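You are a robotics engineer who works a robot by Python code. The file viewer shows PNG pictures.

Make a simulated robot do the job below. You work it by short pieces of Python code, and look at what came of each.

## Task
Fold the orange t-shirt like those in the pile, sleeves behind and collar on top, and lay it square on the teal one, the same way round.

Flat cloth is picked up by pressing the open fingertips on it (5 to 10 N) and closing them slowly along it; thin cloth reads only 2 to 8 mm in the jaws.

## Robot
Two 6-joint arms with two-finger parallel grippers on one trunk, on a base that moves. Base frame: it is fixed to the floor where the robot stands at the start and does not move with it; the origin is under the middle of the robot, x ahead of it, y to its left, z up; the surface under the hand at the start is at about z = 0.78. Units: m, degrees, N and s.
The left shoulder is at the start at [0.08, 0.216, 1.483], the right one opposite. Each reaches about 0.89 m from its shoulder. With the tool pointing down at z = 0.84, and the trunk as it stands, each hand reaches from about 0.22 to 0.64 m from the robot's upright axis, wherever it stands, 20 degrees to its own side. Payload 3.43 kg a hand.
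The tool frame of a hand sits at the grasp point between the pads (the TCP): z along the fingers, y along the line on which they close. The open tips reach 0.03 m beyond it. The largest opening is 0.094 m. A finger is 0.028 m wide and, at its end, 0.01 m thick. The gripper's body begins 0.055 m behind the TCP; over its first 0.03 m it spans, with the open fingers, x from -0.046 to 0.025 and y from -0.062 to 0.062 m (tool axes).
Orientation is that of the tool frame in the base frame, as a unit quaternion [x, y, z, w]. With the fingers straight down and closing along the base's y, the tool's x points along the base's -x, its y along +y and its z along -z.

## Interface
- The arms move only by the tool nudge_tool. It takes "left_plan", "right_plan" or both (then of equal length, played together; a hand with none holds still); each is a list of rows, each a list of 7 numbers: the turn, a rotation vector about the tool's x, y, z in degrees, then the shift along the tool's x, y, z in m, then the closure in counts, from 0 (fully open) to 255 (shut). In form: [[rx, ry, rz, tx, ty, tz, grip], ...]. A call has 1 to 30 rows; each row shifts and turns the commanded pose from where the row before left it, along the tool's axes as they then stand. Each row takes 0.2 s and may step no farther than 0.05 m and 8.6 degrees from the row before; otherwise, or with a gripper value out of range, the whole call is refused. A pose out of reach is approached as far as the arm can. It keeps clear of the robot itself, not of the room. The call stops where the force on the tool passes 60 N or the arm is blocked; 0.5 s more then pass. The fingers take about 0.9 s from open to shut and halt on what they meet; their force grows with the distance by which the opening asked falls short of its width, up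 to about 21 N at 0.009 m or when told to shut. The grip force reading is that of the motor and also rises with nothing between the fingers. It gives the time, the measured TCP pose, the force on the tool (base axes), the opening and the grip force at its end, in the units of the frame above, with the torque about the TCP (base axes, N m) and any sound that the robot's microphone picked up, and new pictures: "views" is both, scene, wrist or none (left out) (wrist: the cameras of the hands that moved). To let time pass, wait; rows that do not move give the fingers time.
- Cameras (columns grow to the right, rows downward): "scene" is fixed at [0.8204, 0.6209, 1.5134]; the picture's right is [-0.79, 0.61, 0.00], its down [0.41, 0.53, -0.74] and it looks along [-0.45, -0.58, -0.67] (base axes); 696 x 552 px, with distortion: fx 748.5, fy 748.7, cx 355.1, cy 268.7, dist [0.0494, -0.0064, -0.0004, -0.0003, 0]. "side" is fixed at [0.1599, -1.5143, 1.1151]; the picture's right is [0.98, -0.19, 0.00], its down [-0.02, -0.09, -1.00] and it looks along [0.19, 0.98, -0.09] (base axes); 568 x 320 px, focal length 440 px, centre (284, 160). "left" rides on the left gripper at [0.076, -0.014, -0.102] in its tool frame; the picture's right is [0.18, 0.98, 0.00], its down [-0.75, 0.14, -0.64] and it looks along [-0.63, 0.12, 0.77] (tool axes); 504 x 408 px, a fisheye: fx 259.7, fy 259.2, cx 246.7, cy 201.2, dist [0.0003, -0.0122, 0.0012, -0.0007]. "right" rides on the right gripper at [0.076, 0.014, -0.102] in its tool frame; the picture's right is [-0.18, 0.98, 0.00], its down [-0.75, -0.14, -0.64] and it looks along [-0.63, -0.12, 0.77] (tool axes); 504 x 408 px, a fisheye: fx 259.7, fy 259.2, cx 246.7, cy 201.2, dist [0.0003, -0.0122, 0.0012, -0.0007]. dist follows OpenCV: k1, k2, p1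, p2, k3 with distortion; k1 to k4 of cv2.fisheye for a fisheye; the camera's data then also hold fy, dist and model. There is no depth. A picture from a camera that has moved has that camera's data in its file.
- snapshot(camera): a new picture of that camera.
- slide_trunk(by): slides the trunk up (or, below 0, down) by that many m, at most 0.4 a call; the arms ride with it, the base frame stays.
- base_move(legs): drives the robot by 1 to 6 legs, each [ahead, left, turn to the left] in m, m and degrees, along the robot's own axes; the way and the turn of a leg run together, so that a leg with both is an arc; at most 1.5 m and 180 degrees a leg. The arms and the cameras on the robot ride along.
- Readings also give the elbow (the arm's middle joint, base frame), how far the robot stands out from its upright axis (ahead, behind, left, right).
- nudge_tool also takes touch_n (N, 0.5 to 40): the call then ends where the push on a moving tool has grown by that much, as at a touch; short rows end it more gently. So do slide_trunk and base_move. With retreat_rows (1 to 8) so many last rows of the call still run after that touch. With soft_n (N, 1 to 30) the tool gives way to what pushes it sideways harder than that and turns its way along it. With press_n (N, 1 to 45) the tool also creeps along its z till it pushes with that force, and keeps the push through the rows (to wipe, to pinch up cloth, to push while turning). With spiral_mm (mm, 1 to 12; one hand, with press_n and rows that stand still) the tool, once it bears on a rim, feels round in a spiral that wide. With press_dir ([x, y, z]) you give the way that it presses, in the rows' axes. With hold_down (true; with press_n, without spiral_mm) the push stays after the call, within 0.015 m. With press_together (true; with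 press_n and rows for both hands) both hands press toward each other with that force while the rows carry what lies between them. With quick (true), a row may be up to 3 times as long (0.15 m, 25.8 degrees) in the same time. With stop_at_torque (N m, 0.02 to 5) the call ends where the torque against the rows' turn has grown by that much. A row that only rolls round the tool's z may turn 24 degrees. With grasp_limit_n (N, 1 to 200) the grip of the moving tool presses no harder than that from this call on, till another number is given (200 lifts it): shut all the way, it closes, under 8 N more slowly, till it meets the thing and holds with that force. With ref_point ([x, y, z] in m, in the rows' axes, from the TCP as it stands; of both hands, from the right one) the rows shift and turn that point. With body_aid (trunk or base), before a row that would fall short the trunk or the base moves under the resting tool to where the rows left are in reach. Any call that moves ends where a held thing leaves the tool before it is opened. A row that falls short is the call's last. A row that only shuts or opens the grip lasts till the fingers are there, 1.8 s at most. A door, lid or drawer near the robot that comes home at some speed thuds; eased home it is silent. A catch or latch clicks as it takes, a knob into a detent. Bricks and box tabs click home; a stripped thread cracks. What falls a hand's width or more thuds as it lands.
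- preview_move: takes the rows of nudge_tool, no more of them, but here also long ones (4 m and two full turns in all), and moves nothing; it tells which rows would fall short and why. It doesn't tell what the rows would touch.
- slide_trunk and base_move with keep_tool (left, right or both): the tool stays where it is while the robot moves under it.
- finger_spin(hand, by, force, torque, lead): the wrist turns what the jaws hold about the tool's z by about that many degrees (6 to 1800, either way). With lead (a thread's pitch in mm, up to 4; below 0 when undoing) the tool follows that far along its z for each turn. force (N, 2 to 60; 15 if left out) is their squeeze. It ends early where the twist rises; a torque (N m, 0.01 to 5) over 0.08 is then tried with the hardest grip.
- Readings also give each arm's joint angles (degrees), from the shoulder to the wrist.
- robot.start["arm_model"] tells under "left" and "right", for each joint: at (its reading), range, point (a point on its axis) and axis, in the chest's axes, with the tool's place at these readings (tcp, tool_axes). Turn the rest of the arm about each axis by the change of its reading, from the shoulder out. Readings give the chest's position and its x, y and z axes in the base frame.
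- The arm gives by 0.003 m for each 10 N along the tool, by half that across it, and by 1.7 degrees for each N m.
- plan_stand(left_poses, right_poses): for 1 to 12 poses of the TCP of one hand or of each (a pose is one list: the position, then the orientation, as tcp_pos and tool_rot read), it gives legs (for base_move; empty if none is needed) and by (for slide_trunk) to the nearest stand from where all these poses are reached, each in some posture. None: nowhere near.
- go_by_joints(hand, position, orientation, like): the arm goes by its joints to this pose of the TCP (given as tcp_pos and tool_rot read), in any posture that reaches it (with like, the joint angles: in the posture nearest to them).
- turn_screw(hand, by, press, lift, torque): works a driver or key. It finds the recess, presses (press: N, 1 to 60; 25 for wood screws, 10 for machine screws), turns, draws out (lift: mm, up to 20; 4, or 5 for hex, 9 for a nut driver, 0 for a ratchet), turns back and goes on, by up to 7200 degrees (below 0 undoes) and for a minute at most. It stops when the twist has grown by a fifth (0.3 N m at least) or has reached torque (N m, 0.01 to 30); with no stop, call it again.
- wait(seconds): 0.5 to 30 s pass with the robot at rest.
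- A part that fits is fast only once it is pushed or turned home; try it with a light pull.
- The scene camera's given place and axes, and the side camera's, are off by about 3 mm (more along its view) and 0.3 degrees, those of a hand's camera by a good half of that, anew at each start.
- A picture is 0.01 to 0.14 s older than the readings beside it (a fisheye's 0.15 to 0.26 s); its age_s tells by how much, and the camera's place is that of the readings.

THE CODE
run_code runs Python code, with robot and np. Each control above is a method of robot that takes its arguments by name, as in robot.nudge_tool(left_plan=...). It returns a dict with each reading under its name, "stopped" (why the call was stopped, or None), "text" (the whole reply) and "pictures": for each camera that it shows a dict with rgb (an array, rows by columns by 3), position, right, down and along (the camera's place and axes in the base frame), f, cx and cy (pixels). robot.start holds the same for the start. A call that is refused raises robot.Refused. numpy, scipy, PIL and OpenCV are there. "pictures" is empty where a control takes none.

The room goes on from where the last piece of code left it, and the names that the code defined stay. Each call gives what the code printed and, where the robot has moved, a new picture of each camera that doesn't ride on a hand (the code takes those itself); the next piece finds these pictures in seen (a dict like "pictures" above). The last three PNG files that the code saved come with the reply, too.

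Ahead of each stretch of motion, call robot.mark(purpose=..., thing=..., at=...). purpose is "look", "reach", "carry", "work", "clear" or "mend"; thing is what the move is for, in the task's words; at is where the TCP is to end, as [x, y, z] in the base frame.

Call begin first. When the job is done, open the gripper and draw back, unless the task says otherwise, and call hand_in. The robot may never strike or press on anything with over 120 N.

Request:
begin()

```text
The code runs in /workdir/runs/start0.
clock: 0.0
left_tcp_pos: [0.4935, 0.4043, 0.9916]
left_tool_rot: [0.0, 1.0, 0.0, 0.0]
left_contact_force: [0.0, 0.0, 0.0]
left_moment: [0.0, 0.0, 0.0]
left_gripper_width: 0.0939
left_grasp_force: 0.1
left_joint angles: [24.5, 16.6, 0.0, 89.3, 0.0, -105.9, -24.5]
left_elbow: [0.206, 0.273, 1.146]
right_tcp_pos: [0.5317, -0.0114, 1.0695]
right_tool_rot: [0.0, 1.0, 0.0, 0.0]
right_contact_force: [0.0, 0.0, 0.0]
right_moment: [0.0, 0.0, 0.0]
right_gripper_width: 0.0939
right_grasp_force: 0.0
right_joint angles: [-24.3, 26.0, 0.0, 89.1, 0.0, -115.2, 24.3]
right_elbow: [0.255, -0.136, 1.173]
trunk travel left (down, up): [-0.814, 0.026]
robot x, y, heading: [0.0024, -0.0011, 0.1]
stands out: [0.58, 0.33, 0.47, 0.31]
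chest position: [0.0004, 0.0001, 1.4826]
chest axes: [[1.0, 0.0, -0.0002], [0.0, 1.0, -0.0001], [0.0002, 0.0001, 1.0]]
at 0 s; pictures: scene, side
```

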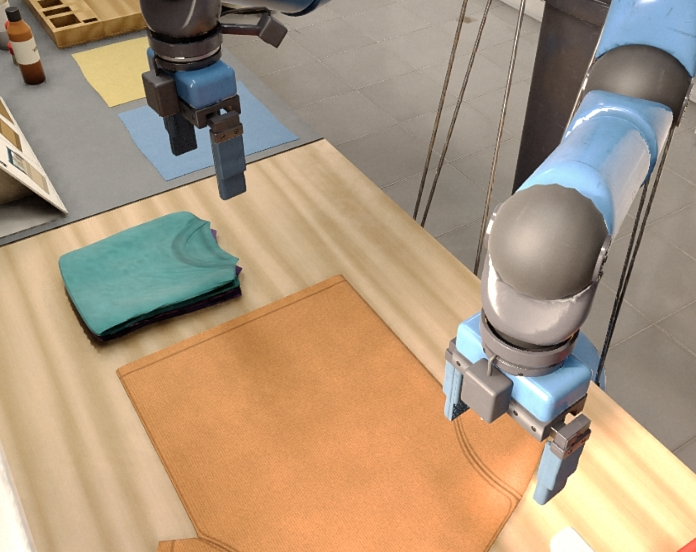

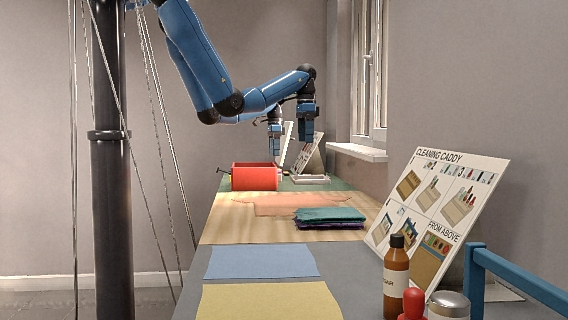

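```python
from PIL import Image
import cv2, json
print(robot.start.keys())
print(robot.start['arm_model'])
pics={}
for c in ['scene','side','left','right']:
    r=robot.snapshot(camera=c)
    p=r['pictures'][c]; pics[c]=p
    print(c,{k:v for k,v in p.items() if k!='rgb'})
def save(p,name,s=2):
    im=Image.fromarray(p['rgb'] if isinstance(p,dict) else p)
    im=im.resize((int(im.width*s),int(im.height*s)),Image.LANCZOS); im.save(name)
save(pics['scene'],'scene0.png');save(pics['left'],'left0.png');save(pics['right'],'right0.png')
```

```text
dict_keys(['stopped', 'text', 'clock', 'left_tcp_pos', 'left_tool_rot', 'left_contact_force', 'left_moment', 'left_gripper_width', 'left_grasp_force', 'left_joint angles', 'left_elbow', 'right_tcp_pos', 'right_tool_rot', 'right_contact_force', 'right_moment', 'right_gripper_width', 'right_grasp_force', 'right_joint angles', 'right_elbow', 'trunk travel left (down, up)', 'robot x, y, heading', 'stands out', 'chest position', 'chest axes', 'pictures', 'arm_model'])
{'left': {'at': [24.53, 16.55, 0.0, 89.29, 0.01, -105.86, -24.53], 'range': [[-107.0, 107.0], [-66.0, 124.0], [0.0, 0.0], [2.0, 147.0], [-164.0, 164.0], [-115.0, 115.0], [-172.0, 172.0]], 'point': [[0.0796, 0.2155, 0.1021], [0.0796, 0.2155, 0.0002], [0.1078, 0.2284, -0.104], [0.2059, 0.2731, -0.3366], [0.3041, 0.3179, -0.3444], [0.493, 0.4042, -0.2855], [0.493, 0.4042, -0.3555]], 'axis': [[-0.0002, -0.0001, 1.0], [0.4152, -0.9097, 0.0], [0.0, 0.0, 0.0], [0.4152, -0.9097, 0.0], [-0.8751, -0.3994, -0.2732], [0.4152, -0.9097, 0.0002], [0.0, 0.0003, 1.0]], 'slides': [False, False, False, False, False, False, False], 'tcp': [0.493, 0.4041, -0.4905], 'tool_axes': [[-1.0, 0.0, 0.0], [0.0, 1.0, -0.0003], [0.0, -0.0003, -1.0]]}, 'right': {'at': [-24.35, 26.03, 0.0, 89.14, -0.03, -115.16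, 24.33], 'range': [[-107.0, 107.0], [-66.0, 124.0], [0.0, 0.0], [2.0, 147.0], [-164.0, 164.0], [-115.0, 115.0], [-172.0, 172.0]], 'point': [[0.0796, -0.2158, 0.1021], [0.0796, -0.2158, 0.0002], [0.1231, -0.1961, -0.0975], [0.2549, -0.1365, -0.3092], [0.353, -0.0921, -0.2994], [0.5311, -0.0115, -0.2076], [0.5311, -0.0115, -0.2776]], 'axis': [[0.0002, 0.0001, -1.0], [0.4123, -0.9111, 0.0], [0.0, 0.0, 0.0], [0.4123, -0.9111, 0.0], [0.8245, 0.3731, 0.4254], [0.4121, -0.9112, 0.0005], [0.0005, -0.0003, -1.0]], 'slides': [False, False, False, False, False, False, False], 'tcp': [0.5312, -0.0115, -0.4126], 'tool_axes': [[-1.0, 0.0, -0.0005], [0.0, 1.0, -0.0003], [0.0005, -0.0003, -1.0]]}}
scene {'position': array([0.8204, 0.6209, 1.5134]), 'right': array([-0.7897,  0.6135,  0.    ]), 'down': array([ 0.4132,  0.5319, -0.7392]), 'along': array([-0.4535, -0.5837, -0.6735]), 'f': 748.5, 'cx': 355.1, 'cy': 268.7, 'fy': 748.7, 'dist': array([ 0.0494, -0.0064, -0.0004, -0.0003,  0.    ]), 'model': 'radial', 'age_s': 0.042}
side {'position': array([ 0.1599, -1.5143,  1.1151]), 'right': array([ 0.9816, -0.1908,  0.    ]), 'down': array([-0.017 , -0.0877, -0.996 ]), 'along': array([ 0.19  ,  0.9777, -0.0893]), 'f': 439.6, 'cx': 284.0, 'cy': 160.0, 'age_s': 0.032}
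left {'position': array([0.4168, 0.3909, 1.0942]), 'right': array([-1.833e-01,  9.831e-01,  2.000e-04]), 'down': array([0.7535, 0.1405, 0.6423]), 'along': array([ 0.6314,  0.1179, -0.7665]), 'f': 259.7, 'cx': 246.7, 'cy': 201.2, 'fy': 259.2, 'dist': array([ 0.0003, -0.0122,  0.0012, -0.0007]), 'model': 'fisheye', 'age_s': 0.192}
right {'position': array([0.4552, 0.0038, 1.1714]), 'right': array([1.848e-01, 9.828e-01, 3.000e-04]), 'down': array([ 0.7528, -0.1417,  0.6428]), 'along': array([ 0.6318, -0.1186, -0.766 ]), 'f': 259.7, 'cx': 246.7, 'cy': 201.2, 'fy': 259.2, 'dist': array([ 0.0003, -0.0122,  0.0012, -0.0007]), 'model': 'fisheye', 'age_s': 0.206}
at 0 s; pictures: scene0.png, left0.png, right0.png
```

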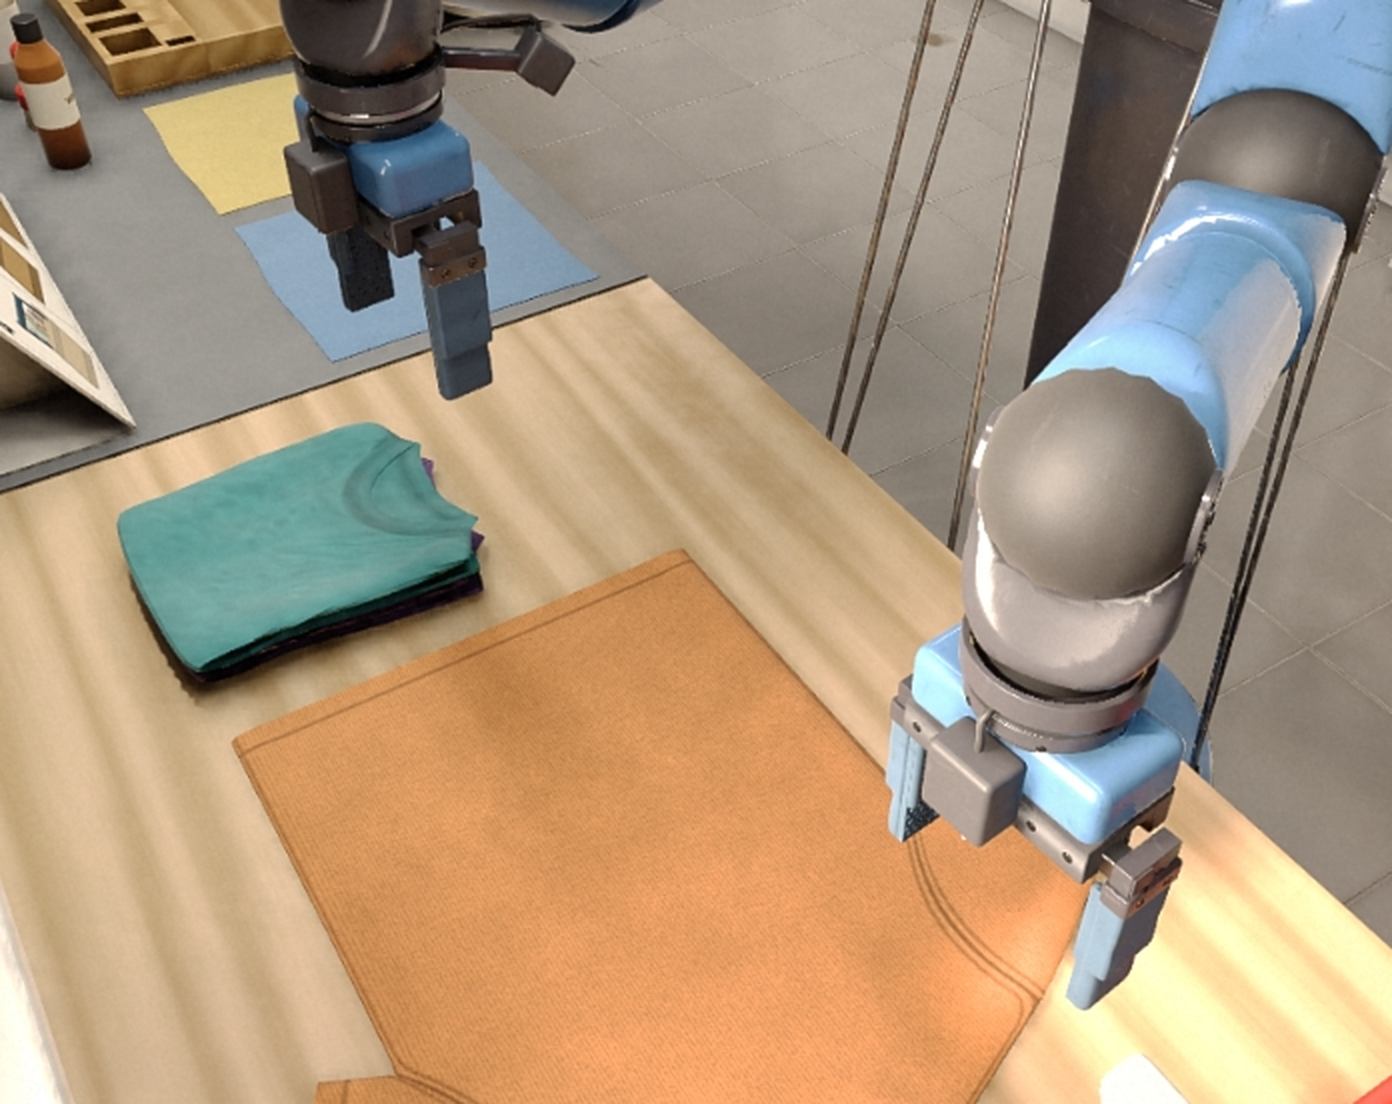

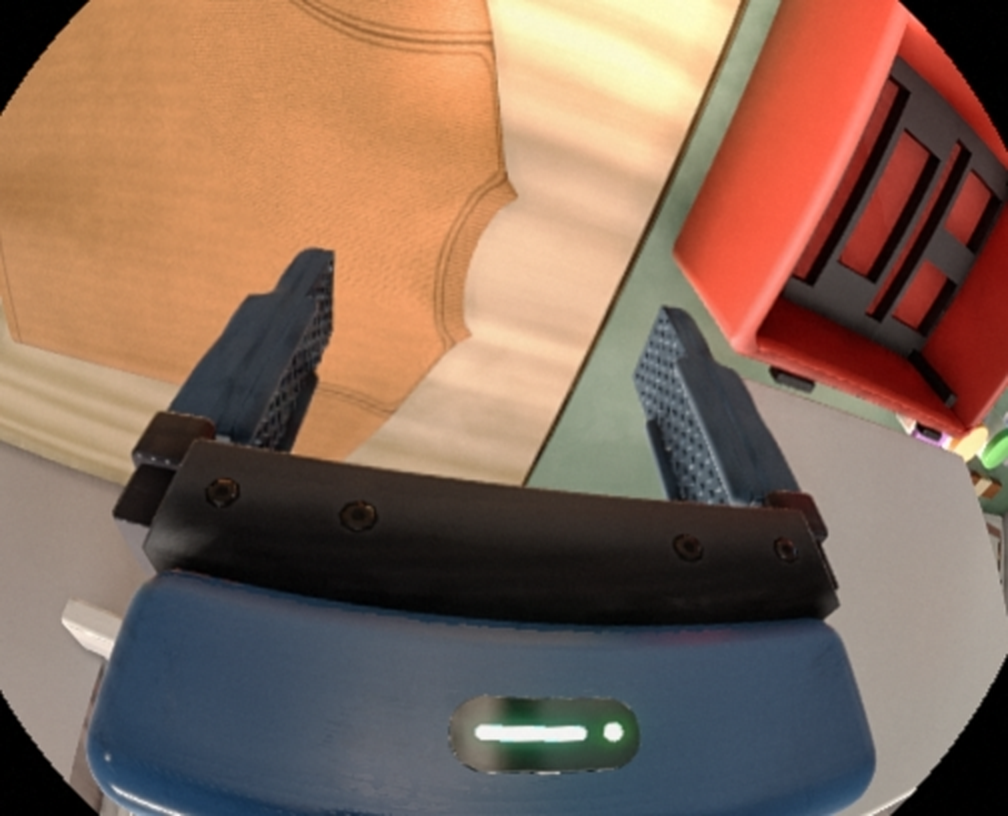

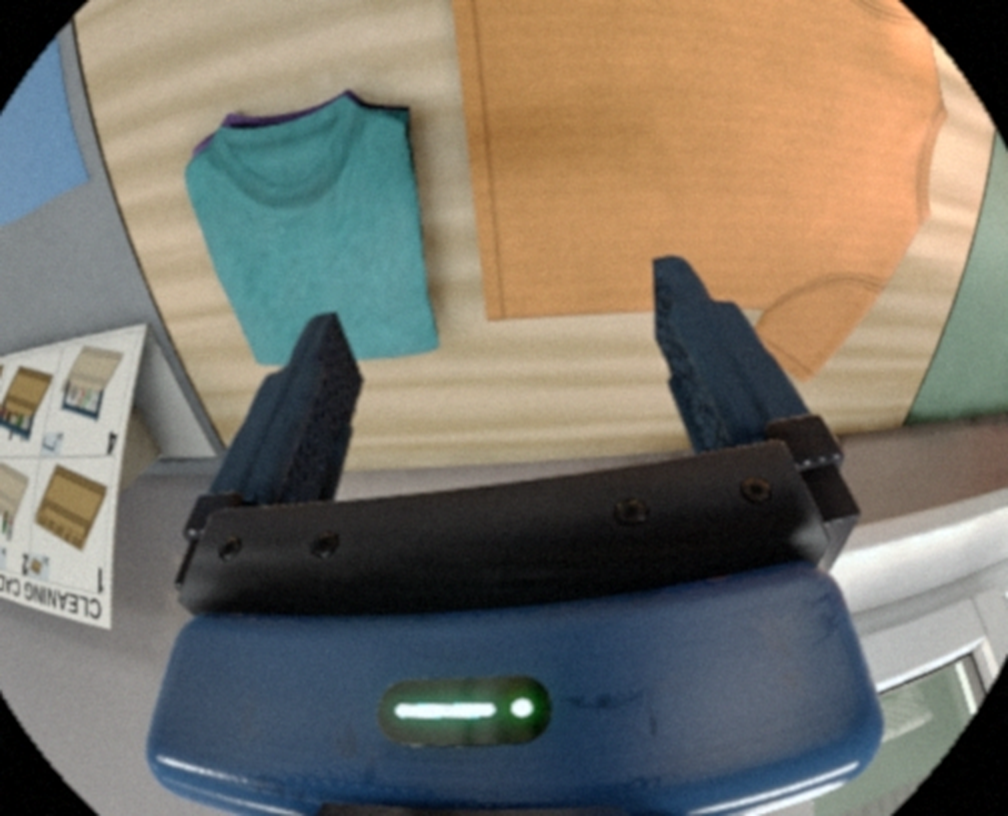

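```python
def proj(p,X):
    X=np.asarray(X,float); sh=X.shape[:-1]
    d=X.reshape(-1,3)-p['position']
    x=d@p['right'];y=d@p['down'];z=d@p['along']
    m=p.get('model'); fy=p.get('fy',p['f'])
    if m=='fisheye':
        r=np.hypot(x,y); th=np.arctan2(r,z);k=p['dist']
        td=th*(1+k[0]*th**2+k[1]*th**4+k[2]*th**6+k[3]*th**8)
        u=x/np.maximum(r,1e-9)*td;v=y/np.maximum(r,1e-9)*td
        bad=th>1.4
    else:
        bad=z<0.01
        u=x/z;v=y/z
        if m=='radial':
            k=p['dist'];r2=u*u+v*v;g=1+k[0]*r2+k[1]*r2**2+k[4]*r2**3
            bad|=r2>1.0
            u,v=u*g+2*k[2]*u*v+k[3]*(r2+2*u*u), v*g+k[2]*(r2+2*v*v)+2*k[3]*u*v
    uv=np.stack([p['f']*u+p['cx'],fy*v+p['cy']],-1); uv[bad]=-1000
    return uv.reshape(sh+(2,))
def ray(p,u,v):
    m=p.get('model'); fy=p.get('fy',p['f'])
    K=np.array([[p['f'],0,p['cx']],[0,fy,p['cy']],[0,0,1]])
    pt=np.array([[[u,v]]],float)
    if m=='fisheye':
        a=(u-p['cx'])/p['f'];b=(v-p['cy'])/fy;td=np.hypot(a,b);th=td;k=p['dist']
        for i in range(20): th=td/(1+k[0]*th**2+k[1]*th**4+k[2]*th**6+k[3]*th**8)
        d=np.array([a/td*np.sin(th),b/td*np.sin(th),np.cos(th)])
    else:
        q=cv2.undistortPoints(pt,K,np.array(p['dist']) if m=='radial' else None)[0,0]; d=np.array([q[0],q[1],1])
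    d=d[0]*p['right']+d[1]*p['down']+d[2]*p['along']; return d/np.linalg.norm(d)
def onz(p,u,v,z=0.78):
    d=ray(p,u,v); return p['position']+d*(z-p['position'][2])/d[2]
def ortho(p,z=0.78,xr=(0.15,1.0),yr=(-0.5,0.65),res=0.001,grid=True):
    xs=np.arange(xr[1],xr[0],-res);ys=np.arange(yr[1],yr[0],-res)
    X,Y=np.meshgrid(xs,ys,indexing='ij')
    uv=proj(p,np.stack([X,Y,np.full_like(X,z)],-1)).astype(np.float32)
    im=cv2.remap(p['rgb'],uv[...,0],uv[...,1],cv2.INTER_CUBIC)
    if grid:
        ov=im.copy()
        for x in np.arange(np.ceil(xr[0]*20)/20,xr[1],0.05):
            r=int(round((xr[1]-x)/res)); cv2.line(ov,(0,r),(im.shape[1],r),(255,255,255),1)
        for y in np.arange(np.ceil(yr[0]*20)/20,yr[1],0.05):
            c=int(round((yr[1]-y)/res)); cv2.line(ov,(c,0),(c,im.shape[0]),(255,255,255),1)
        im=cv2.addWeighted(im,0.75,ov,0.25,0)
        for x in np.arange(np.ceil(xr[0]*20)/20,xr[1],0.05):
            r=int(round((xr[1]-x)/res)); cv2.putText(im,'%.2f'%x,(2,r-2),0,0.4,(255,0,255),1)
        for y in np.arange(np.ceil(yr[0]*20)/20,yr[1],0.05):
            c=int(round((yr[1]-y)/res)); cv2.putText(im,'%.2f'%y,(c+1,12),0,0.4,(255,0,255),1)
    return im
pics0=dict(pics)
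for c in ['scene','left','right']: save(ortho(pics[c]),'o_%s.png'%c,1)
```

```text
at 0 s; pictures: o_scene.png, o_left.png, o_right.png
```

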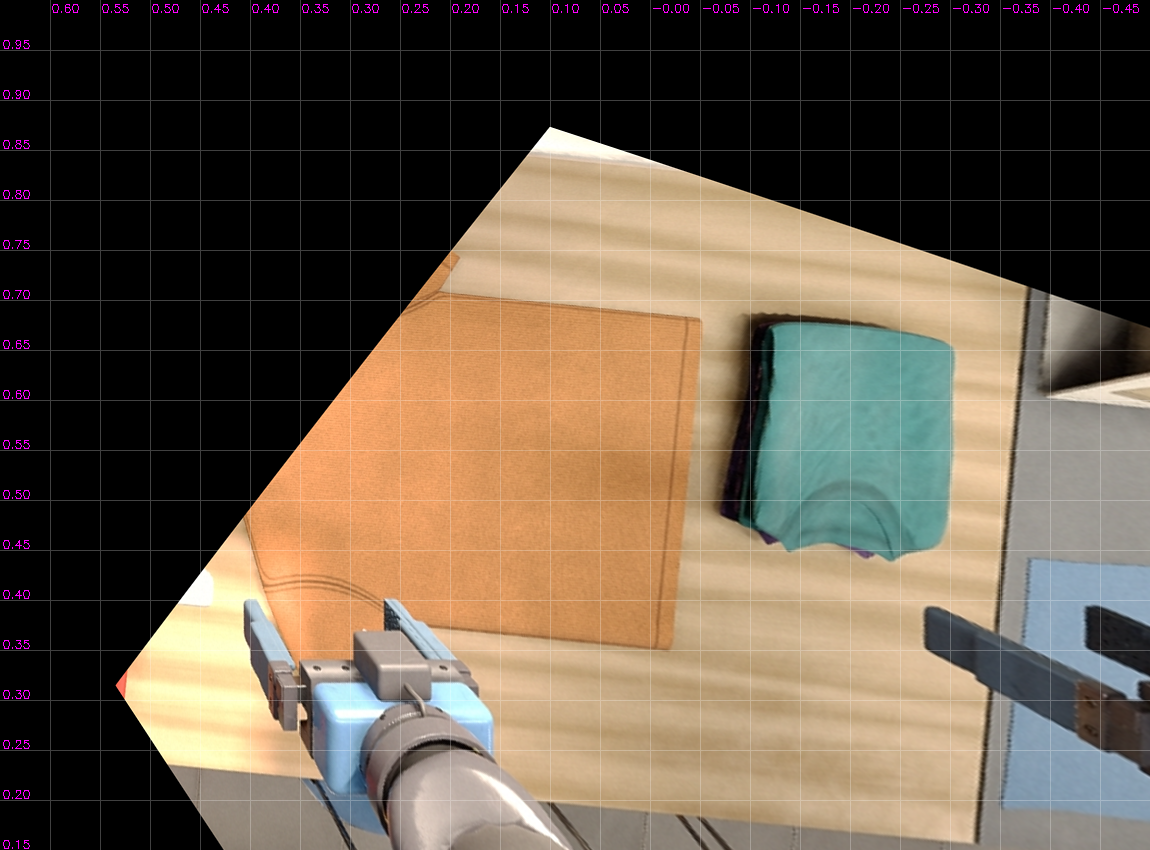

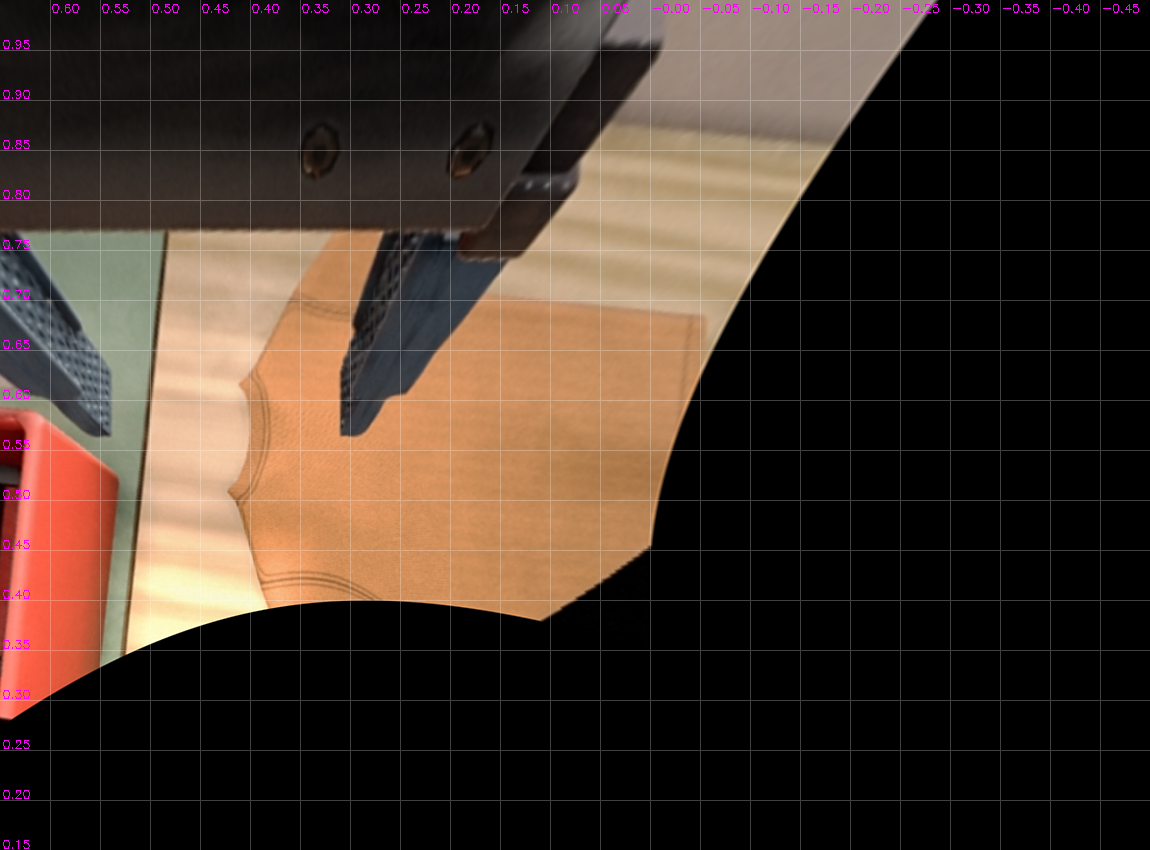

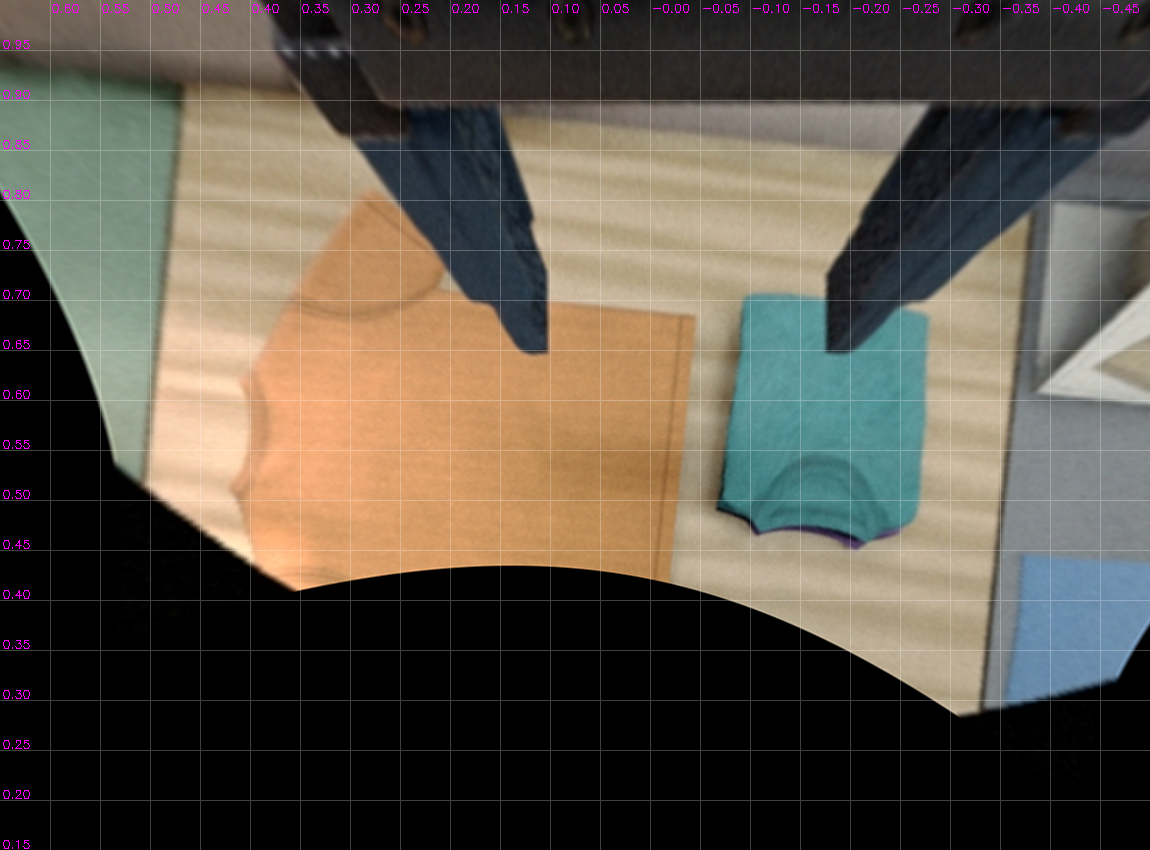

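```python
def crop(p,box,s,name):
    im=Image.fromarray(p['rgb']).crop(box); im=im.resize((im.width*s,im.height*s),Image.BICUBIC); im.save(name)
crop(pics['scene'],(45,195,265,355),6,'a.png')
crop(pics['side'],(200,150,400,260),6,'b.png')
ims=[]
for z in (0.805,0.812,0.82):
    ims.append(np.vstack([ortho(pics[c],z,(0.42,0.74),(-0.32,-0.02),0.0007) for c in ('scene','right')]))
save(np.hstack(ims),'c.png',1)
```

```text
at 0 s; pictures: a.png, b.png, c.png
```

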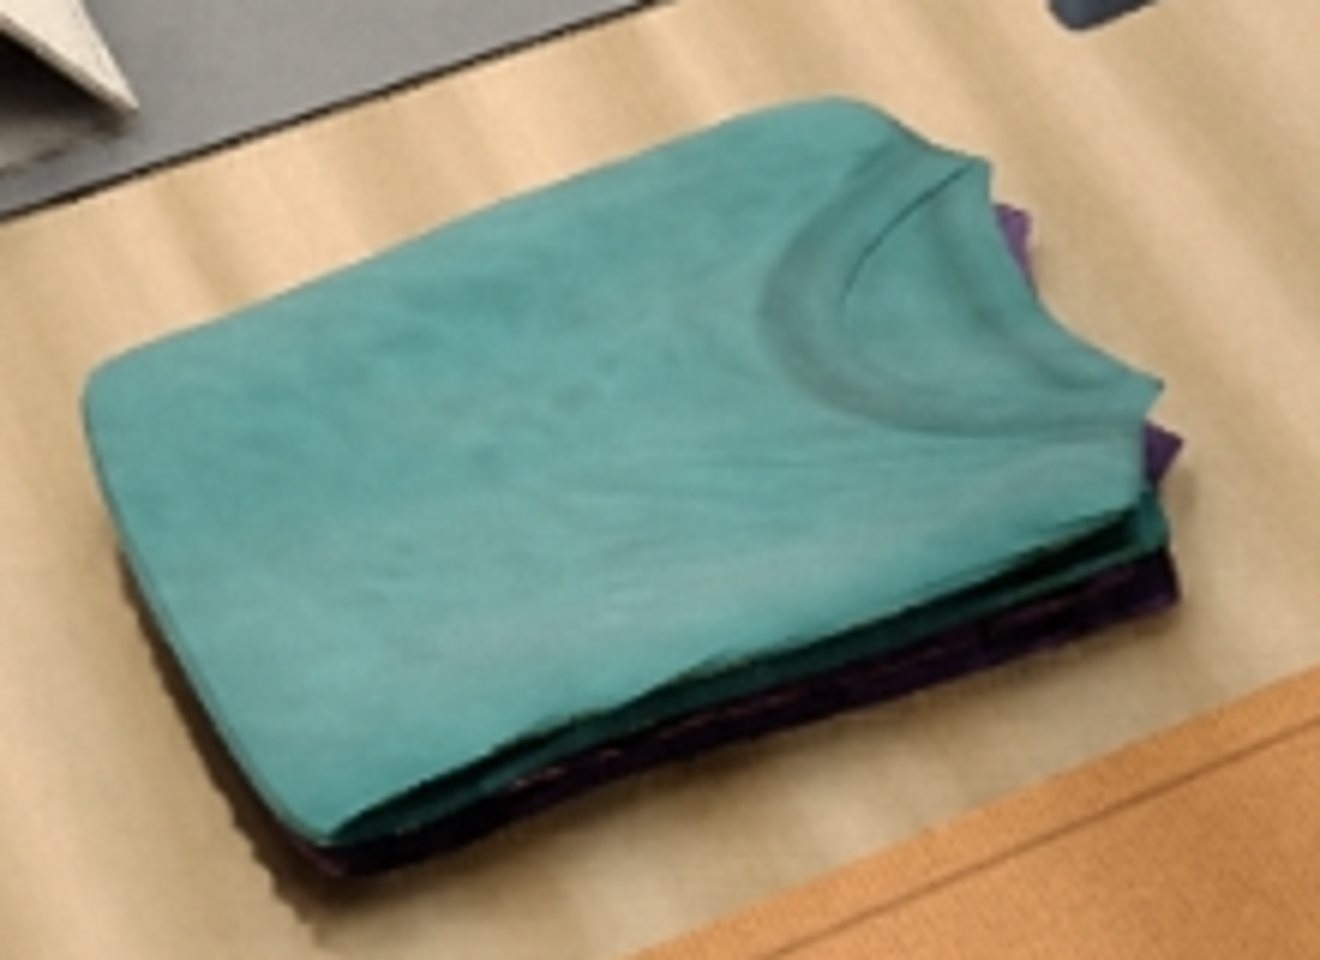

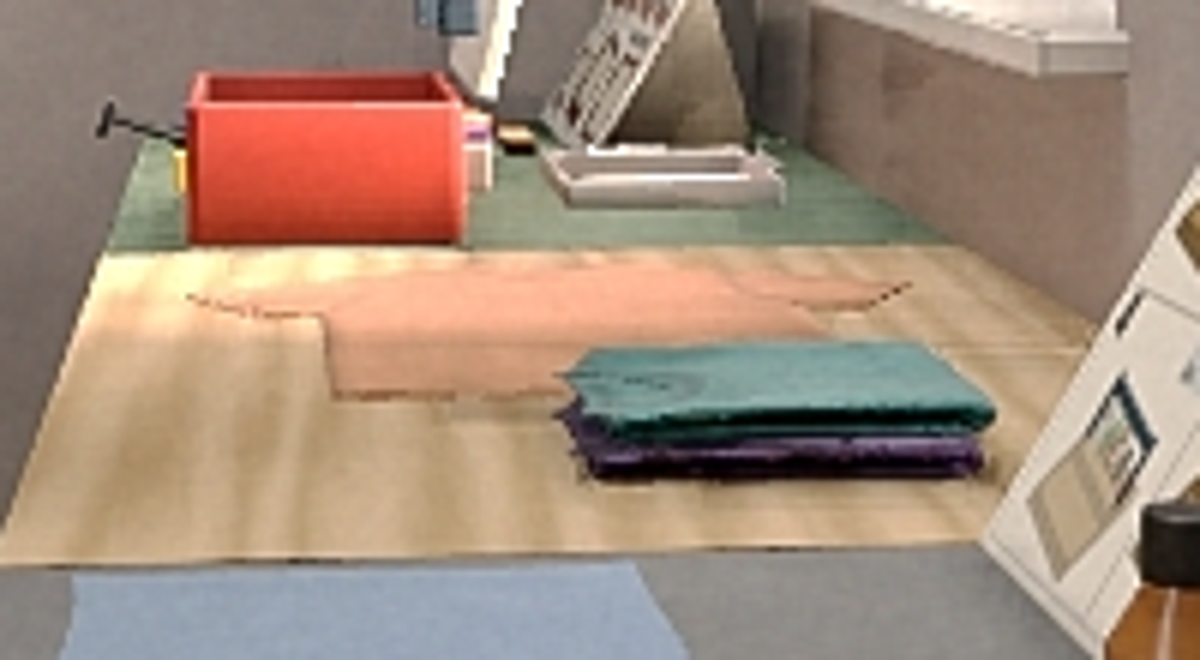

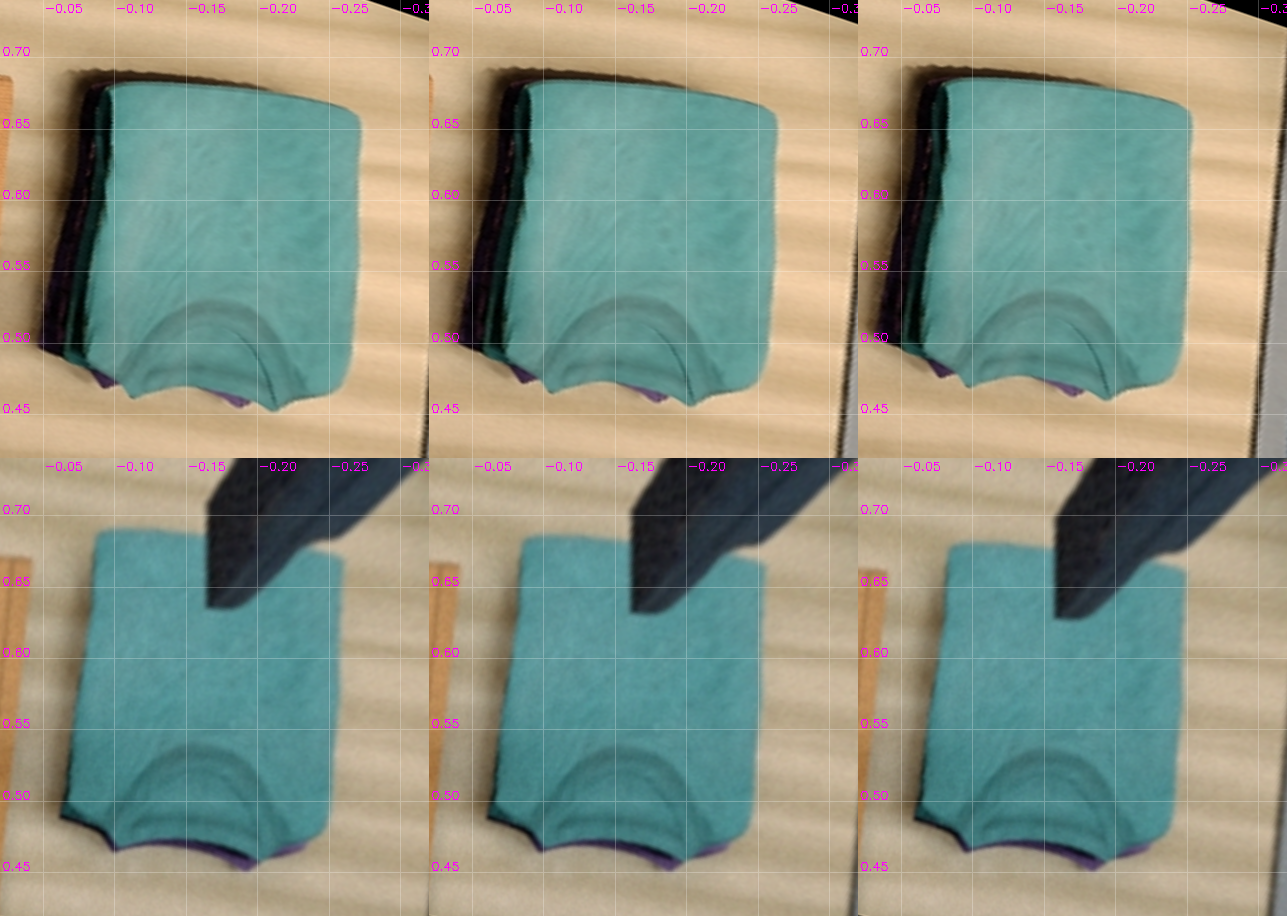

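```python
crop(pics['side'],(40,0,260,320),4,'a.png')
crop(pics['scene'],(380,0,696,420),3,'b.png')
from scipy.spatial.transform import Rotation as Rot, Slerp
from scipy.optimize import least_squares
AM=robot.start['arm_model']
def fk(h,q,chest=(0,0,1.4826),yaw=0,full=False):
    m=AM[h]; R=np.eye(3); t=np.zeros(3); pts=[]
    for i in range(7):
        p=np.array(m['point'][i]); a=np.array(m['axis'][i]); pts.append(R@p+t)
        if np.linalg.norm(a)<0.5: continue
        Ri=Rot.from_rotvec(a/np.linalg.norm(a)*np.radians(q[i]-m['at'][i])).as_matrix()
        t=t+R@(p-Ri@p); R=R@Ri
    P=R@np.array(m['tcp'])+t; T=R@np.array(m['tool_axes']).T
    C=Rot.from_euler('z',yaw,degrees=True).as_matrix()
    if full: return C@P+chest,C@T,[C@x+chest for x in pts]
    return C@P+chest,C@T
def ik(h,P,T,chest,yaw=0,q0=None):
    m=AM[h]; idx=[0,1,3,4,5,6]
    q0=np.array(m['at'] if q0 is None else q0,float)
    lo=np.array([m['range'][i][0] for i in idx]);hi=np.array([m['range'][i][1] for i in idx])
    def f(x):
        q=np.zeros(7);q[idx]=x;p,t=fk(h,q,chest,yaw)
        return np.r_[(p-P)*1000,Rot.from_matrix(t@T.T).as_rotvec()*300]
    s=least_squares(f,np.clip(q0[idx],lo+.01,hi-.01),bounds=(lo,hi))
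    q=np.zeros(7);q[idx]=s.x
    return q,np.linalg.norm(s.fun)
R0=Rot.from_quat([0,1,0,0]).as_matrix()
def ori(yaw=0,tilt=0,side=0):
    # yaw about base z; tilt>0: fingers point ahead (about closing axis); side: about the tool's x
    return Rot.from_euler('z',yaw,degrees=True).as_matrix()@Rot.from_euler('y',-tilt,degrees=True).as_matrix()@Rot.from_euler('x',side,degrees=True).as_matrix()@R0
print(ori(0,30)[:,2])
for cz in (1.35,1.3,1.25,1.2):
  for tl in (0,15,25,35):
    T=ori(-5.5,tl); out=[]
    for h,tip in (('left',(0.785,0.275,0.78)),('right',(0.667,-0.02,0.78))):
        q,e=ik(h,np.array(tip)-0.03*T[:,2],T,np.array([0,0,cz])); out.append((q.round(0).tolist(),round(e,1)))
    print(cz,tl,out)
```

```text
[ 0.5        0.        -0.8660254]
1.35 0 [([5.0, 58.0, 0.0, 12.0, -0.0, -62.0, -10.0], np.float64(85.4)), ([-18.0, 55.0, 0.0, 12.0, -0.0, -66.0, 24.0], np.float64(17.2))]
1.35 15 [([6.0, 56.0, 0.0, 12.0, 4.0, -50.0, -13.0], np.float64(44.5)), ([-21.0, 39.0, 0.0, 43.0, -7.0, -68.0, 28.0], np.float64(0.0))]
1.35 25 [([6.0, 53.0, 0.0, 12.0, 7.0, -40.0, -16.0], np.float64(21.7)), ([-23.0, 31.0, 0.0, 54.0, -13.0, -63.0, 32.0], np.float64(0.0))]
1.35 35 [([7.0, 51.0, 0.0, 12.0, 15.0, -30.0, -23.0], np.float64(4.5)), ([-25.0, 25.0, 0.0, 60.0, -20.0, -56.0, 37.0], np.float64(0.0))]
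1.3 0 [([5.0, 61.0, 0.0, 12.0, -0.0, -67.0, -10.0], np.float64(67.4)), ([-18.0, 55.0, 0.0, 22.0, -0.0, -77.0, 24.0], np.float64(0.0))]
1.3 15 [([6.0, 59.0, 0.0, 12.0, 3.0, -55.0, -13.0], np.float64(24.3)), ([-21.0, 36.0, 0.0, 56.0, -7.0, -79.0, 27.0], np.float64(0.0))]
1.3 25 [([6.0, 55.0, 0.0, 17.0, 7.0, -48.0, -15.0], np.float64(0.0)), ([-23.0, 29.0, 0.0, 65.0, -12.0, -73.0, 30.0], np.float64(0.0))]
1.3 35 [([7.0, 41.0, 0.0, 41.0, 10.0, -48.0, -17.0], np.float64(0.0)), ([-25.0, 24.0, 0.0, 71.0, -19.0, -65.0, 34.0], np.float64(0.0))]
1.25 0 [([5.0, 65.0, 0.0, 12.0, -0.0, -72.0, -10.0], np.float64(52.3)), ([-18.0, 50.0, 0.0, 42.0, -0.0, -91.0, 24.0], np.float64(0.0))]
1.25 15 [([6.0, 63.0, 0.0, 12.0, 3.0, -61.0, -12.0], np.float64(7.2)), ([-21.0, 36.0, 0.0, 65.0, -7.0, -88.0, 26.0], np.float64(0.0))]
1.25 25 [([6.0, 48.0, 0.0, 41.0, 6.0, -65.0, -13.0], np.float64(0.0)), ([-23.0, 30.0, 0.0, 74.0, -12.0, -81.0, 28.0], np.float64(0.0))]
1.25 35 [([7.0, 39.0, 0.0, 54.0, 8.0, -59.0, -15.0], np.float64(0.0)), ([-25.0, 24.0, 0.0, 79.0, -18.0, -73.0, 31.0], np.float64(0.0))]
1.2 0 [([5.0, 69.0, 0.0, 12.0, -0.0, -78.0, -10.0], np.float64(39.9)), ([-18.0, 50.0, 0.0, 51.0, -0.0, -100.0, 24.0], np.float64(0.0))]
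1.2 15 [([6.0, 60.0, 0.0, 30.0, 3.0, -75.0, -12.0], np.float64(0.0)), ([-21.0, 38.0, 0.0, 71.0, -7.0, -96.0, 25.0], np.float64(0.0))]
1.2 25 [([6.0, 47.0, 0.0, 52.0, 5.0, -74.0, -12.0], np.float64(0.0)), ([-23.0, 31.0, 0.0, 80.0, -12.0, -89.0, 26.0], np.float64(0.0))]
1.2 35 [([7.0, 39.0, 0.0, 63.0, 8.0, -68.0, -13.0], np.float64(0.0)), ([-25.0, 26.0, 0.0, 86.0, -17.0, -81.0, 28.0], np.float64(0.0))]
at 0 s; pictures: a.png, b.png
```

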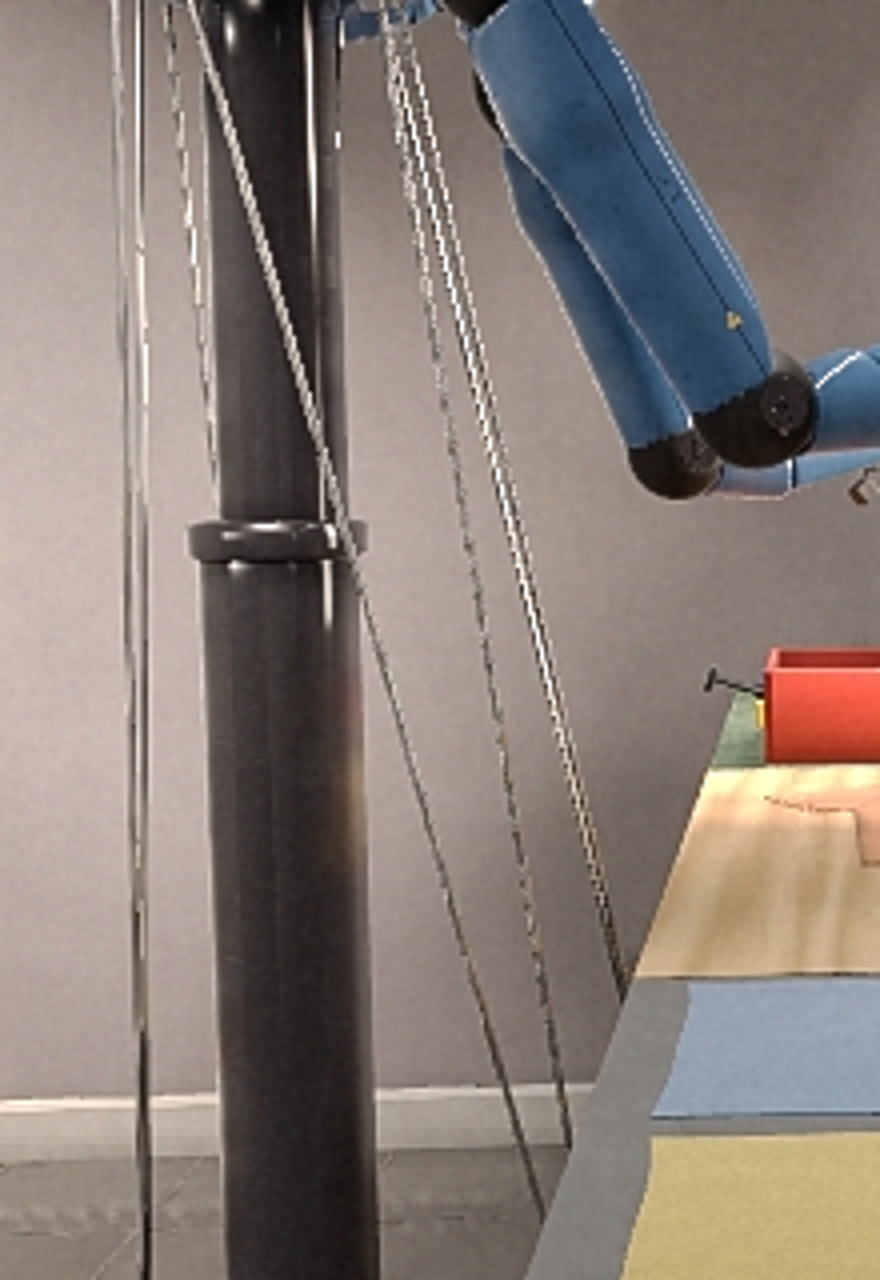

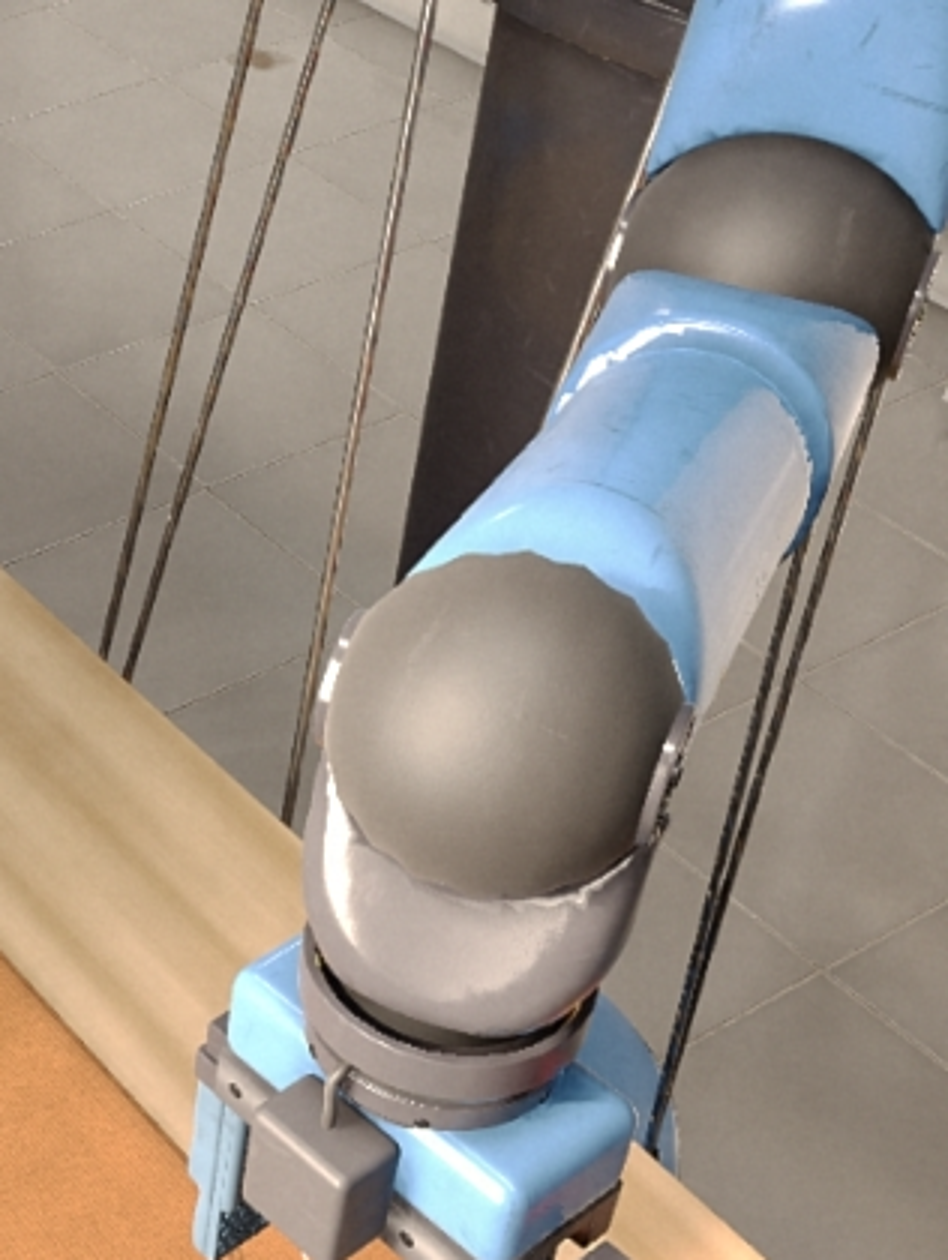

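```python
print('right cam in scene',proj(pics['scene'],pics['right']['position']))
def tri(obs):
    A=np.zeros((3,3));b=np.zeros(3)
    for p,(u,v) in obs:
        d=ray(p,u,v);M=np.eye(3)-np.outer(d,d);A+=M;b+=M@p['position']
    return np.linalg.solve(A,b)
# coordinates read from the 2x pictures
def h2(u,v): return ((u+0.5)/2-0.5,(v+0.5)/2-0.5)
print('far hem corner',tri([(pics['scene'],h2(232,742)),(pics['right'],h2(487,320)),(pics['left'],h2(14,340))]))
print('near shoulder seam',tri([(pics['scene'],h2(1040,1003)),(pics['left'],h2(494,47))]))
print('collar far',tri([(pics['right'],h2(930,216)),(pics['left'],h2(472,335))]))
print('collar near',tri([(pics['right'],h2(947,111)),(pics['left'],h2(518,195))]))
def orthoF(p,O,ang,z,sr,wr,res=0.0007,step=0.02):
    # frame: s along U (shown to the left), w along W (shown up)
    U=np.array([np.sin(np.radians(ang)),np.cos(np.radians(ang))]);W=np.array([U[1],-U[0]])
    ws=np.arange(wr[1],wr[0],-res);ss=np.arange(sr[1],sr[0],-res)
    Wg,Sg=np.meshgrid(ws,ss,indexing='ij')
    XY=np.array(O)+Sg[...,None]*U+Wg[...,None]*W
    uv=proj(p,np.dstack([XY,np.full_like(Wg,z)])).astype(np.float32)
    im=cv2.remap(p['rgb'],uv[...,0],uv[...,1],cv2.INTER_CUBIC);ov=im.copy()
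    wl=np.arange(np.ceil(wr[0]/step)*step,wr[1],step);sl=np.arange(np.ceil(sr[0]/step)*step,sr[1],step)
    for w in wl: r=int(round((wr[1]-w)/res));cv2.line(ov,(0,r),(im.shape[1],r),(255,255,255),1)
    for s in sl: c=int(round((sr[1]-s)/res));cv2.line(ov,(c,0),(c,im.shape[0]),(255,255,255),1)
    im=cv2.addWeighted(im,0.8,ov,0.2,0)
    for w in wl: r=int(round((wr[1]-w)/res));cv2.putText(im,'%d'%round(w*100),(2,r+4),0,0.38,(255,0,255),1)
    for s in sl: c=int(round((sr[1]-s)/res));cv2.putText(im,'%d'%round(s*100),(c-7,12),0,0.38,(255,0,255),1)
    return im
O=np.array([0.5175,-0.033]);ANG=5.5
U=np.array([np.sin(np.radians(ANG)),np.cos(np.radians(ANG)),0]);W=np.array([U[1],-U[0],0]);Z=np.array([0,0,1.])
def SW(s,w,z): return np.r_[O,0]+s*U+w*W+z*Z
def toSW(P): d=np.array(P)-np.r_[O,0]; return np.array([d@U,d@W,d[2]])
save(np.hstack([orthoF(pics[c],O,ANG,0.783,(-0.03,0.48),(-0.3,0.3)) for c in ('scene','right')]),'a.png',1)
save(np.hstack([orthoF(pics[c],O,ANG,0.783,(-0.03,0.48),(-0.3,0.3)) for c in ('left','side')]),'b.png',1)
```

```text
right cam in scene [265.31803856  43.36747757]
far hem corner [ 0.68110263 -0.04572473  0.78369213]
near shoulder seam [0.41957354 0.39147534 0.78857646]
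collar far [0.61986771 0.41274722 0.7771622 ]
collar near [0.50896656 0.42337663 0.77724237]
at 0 s; pictures: a.png, b.png
```

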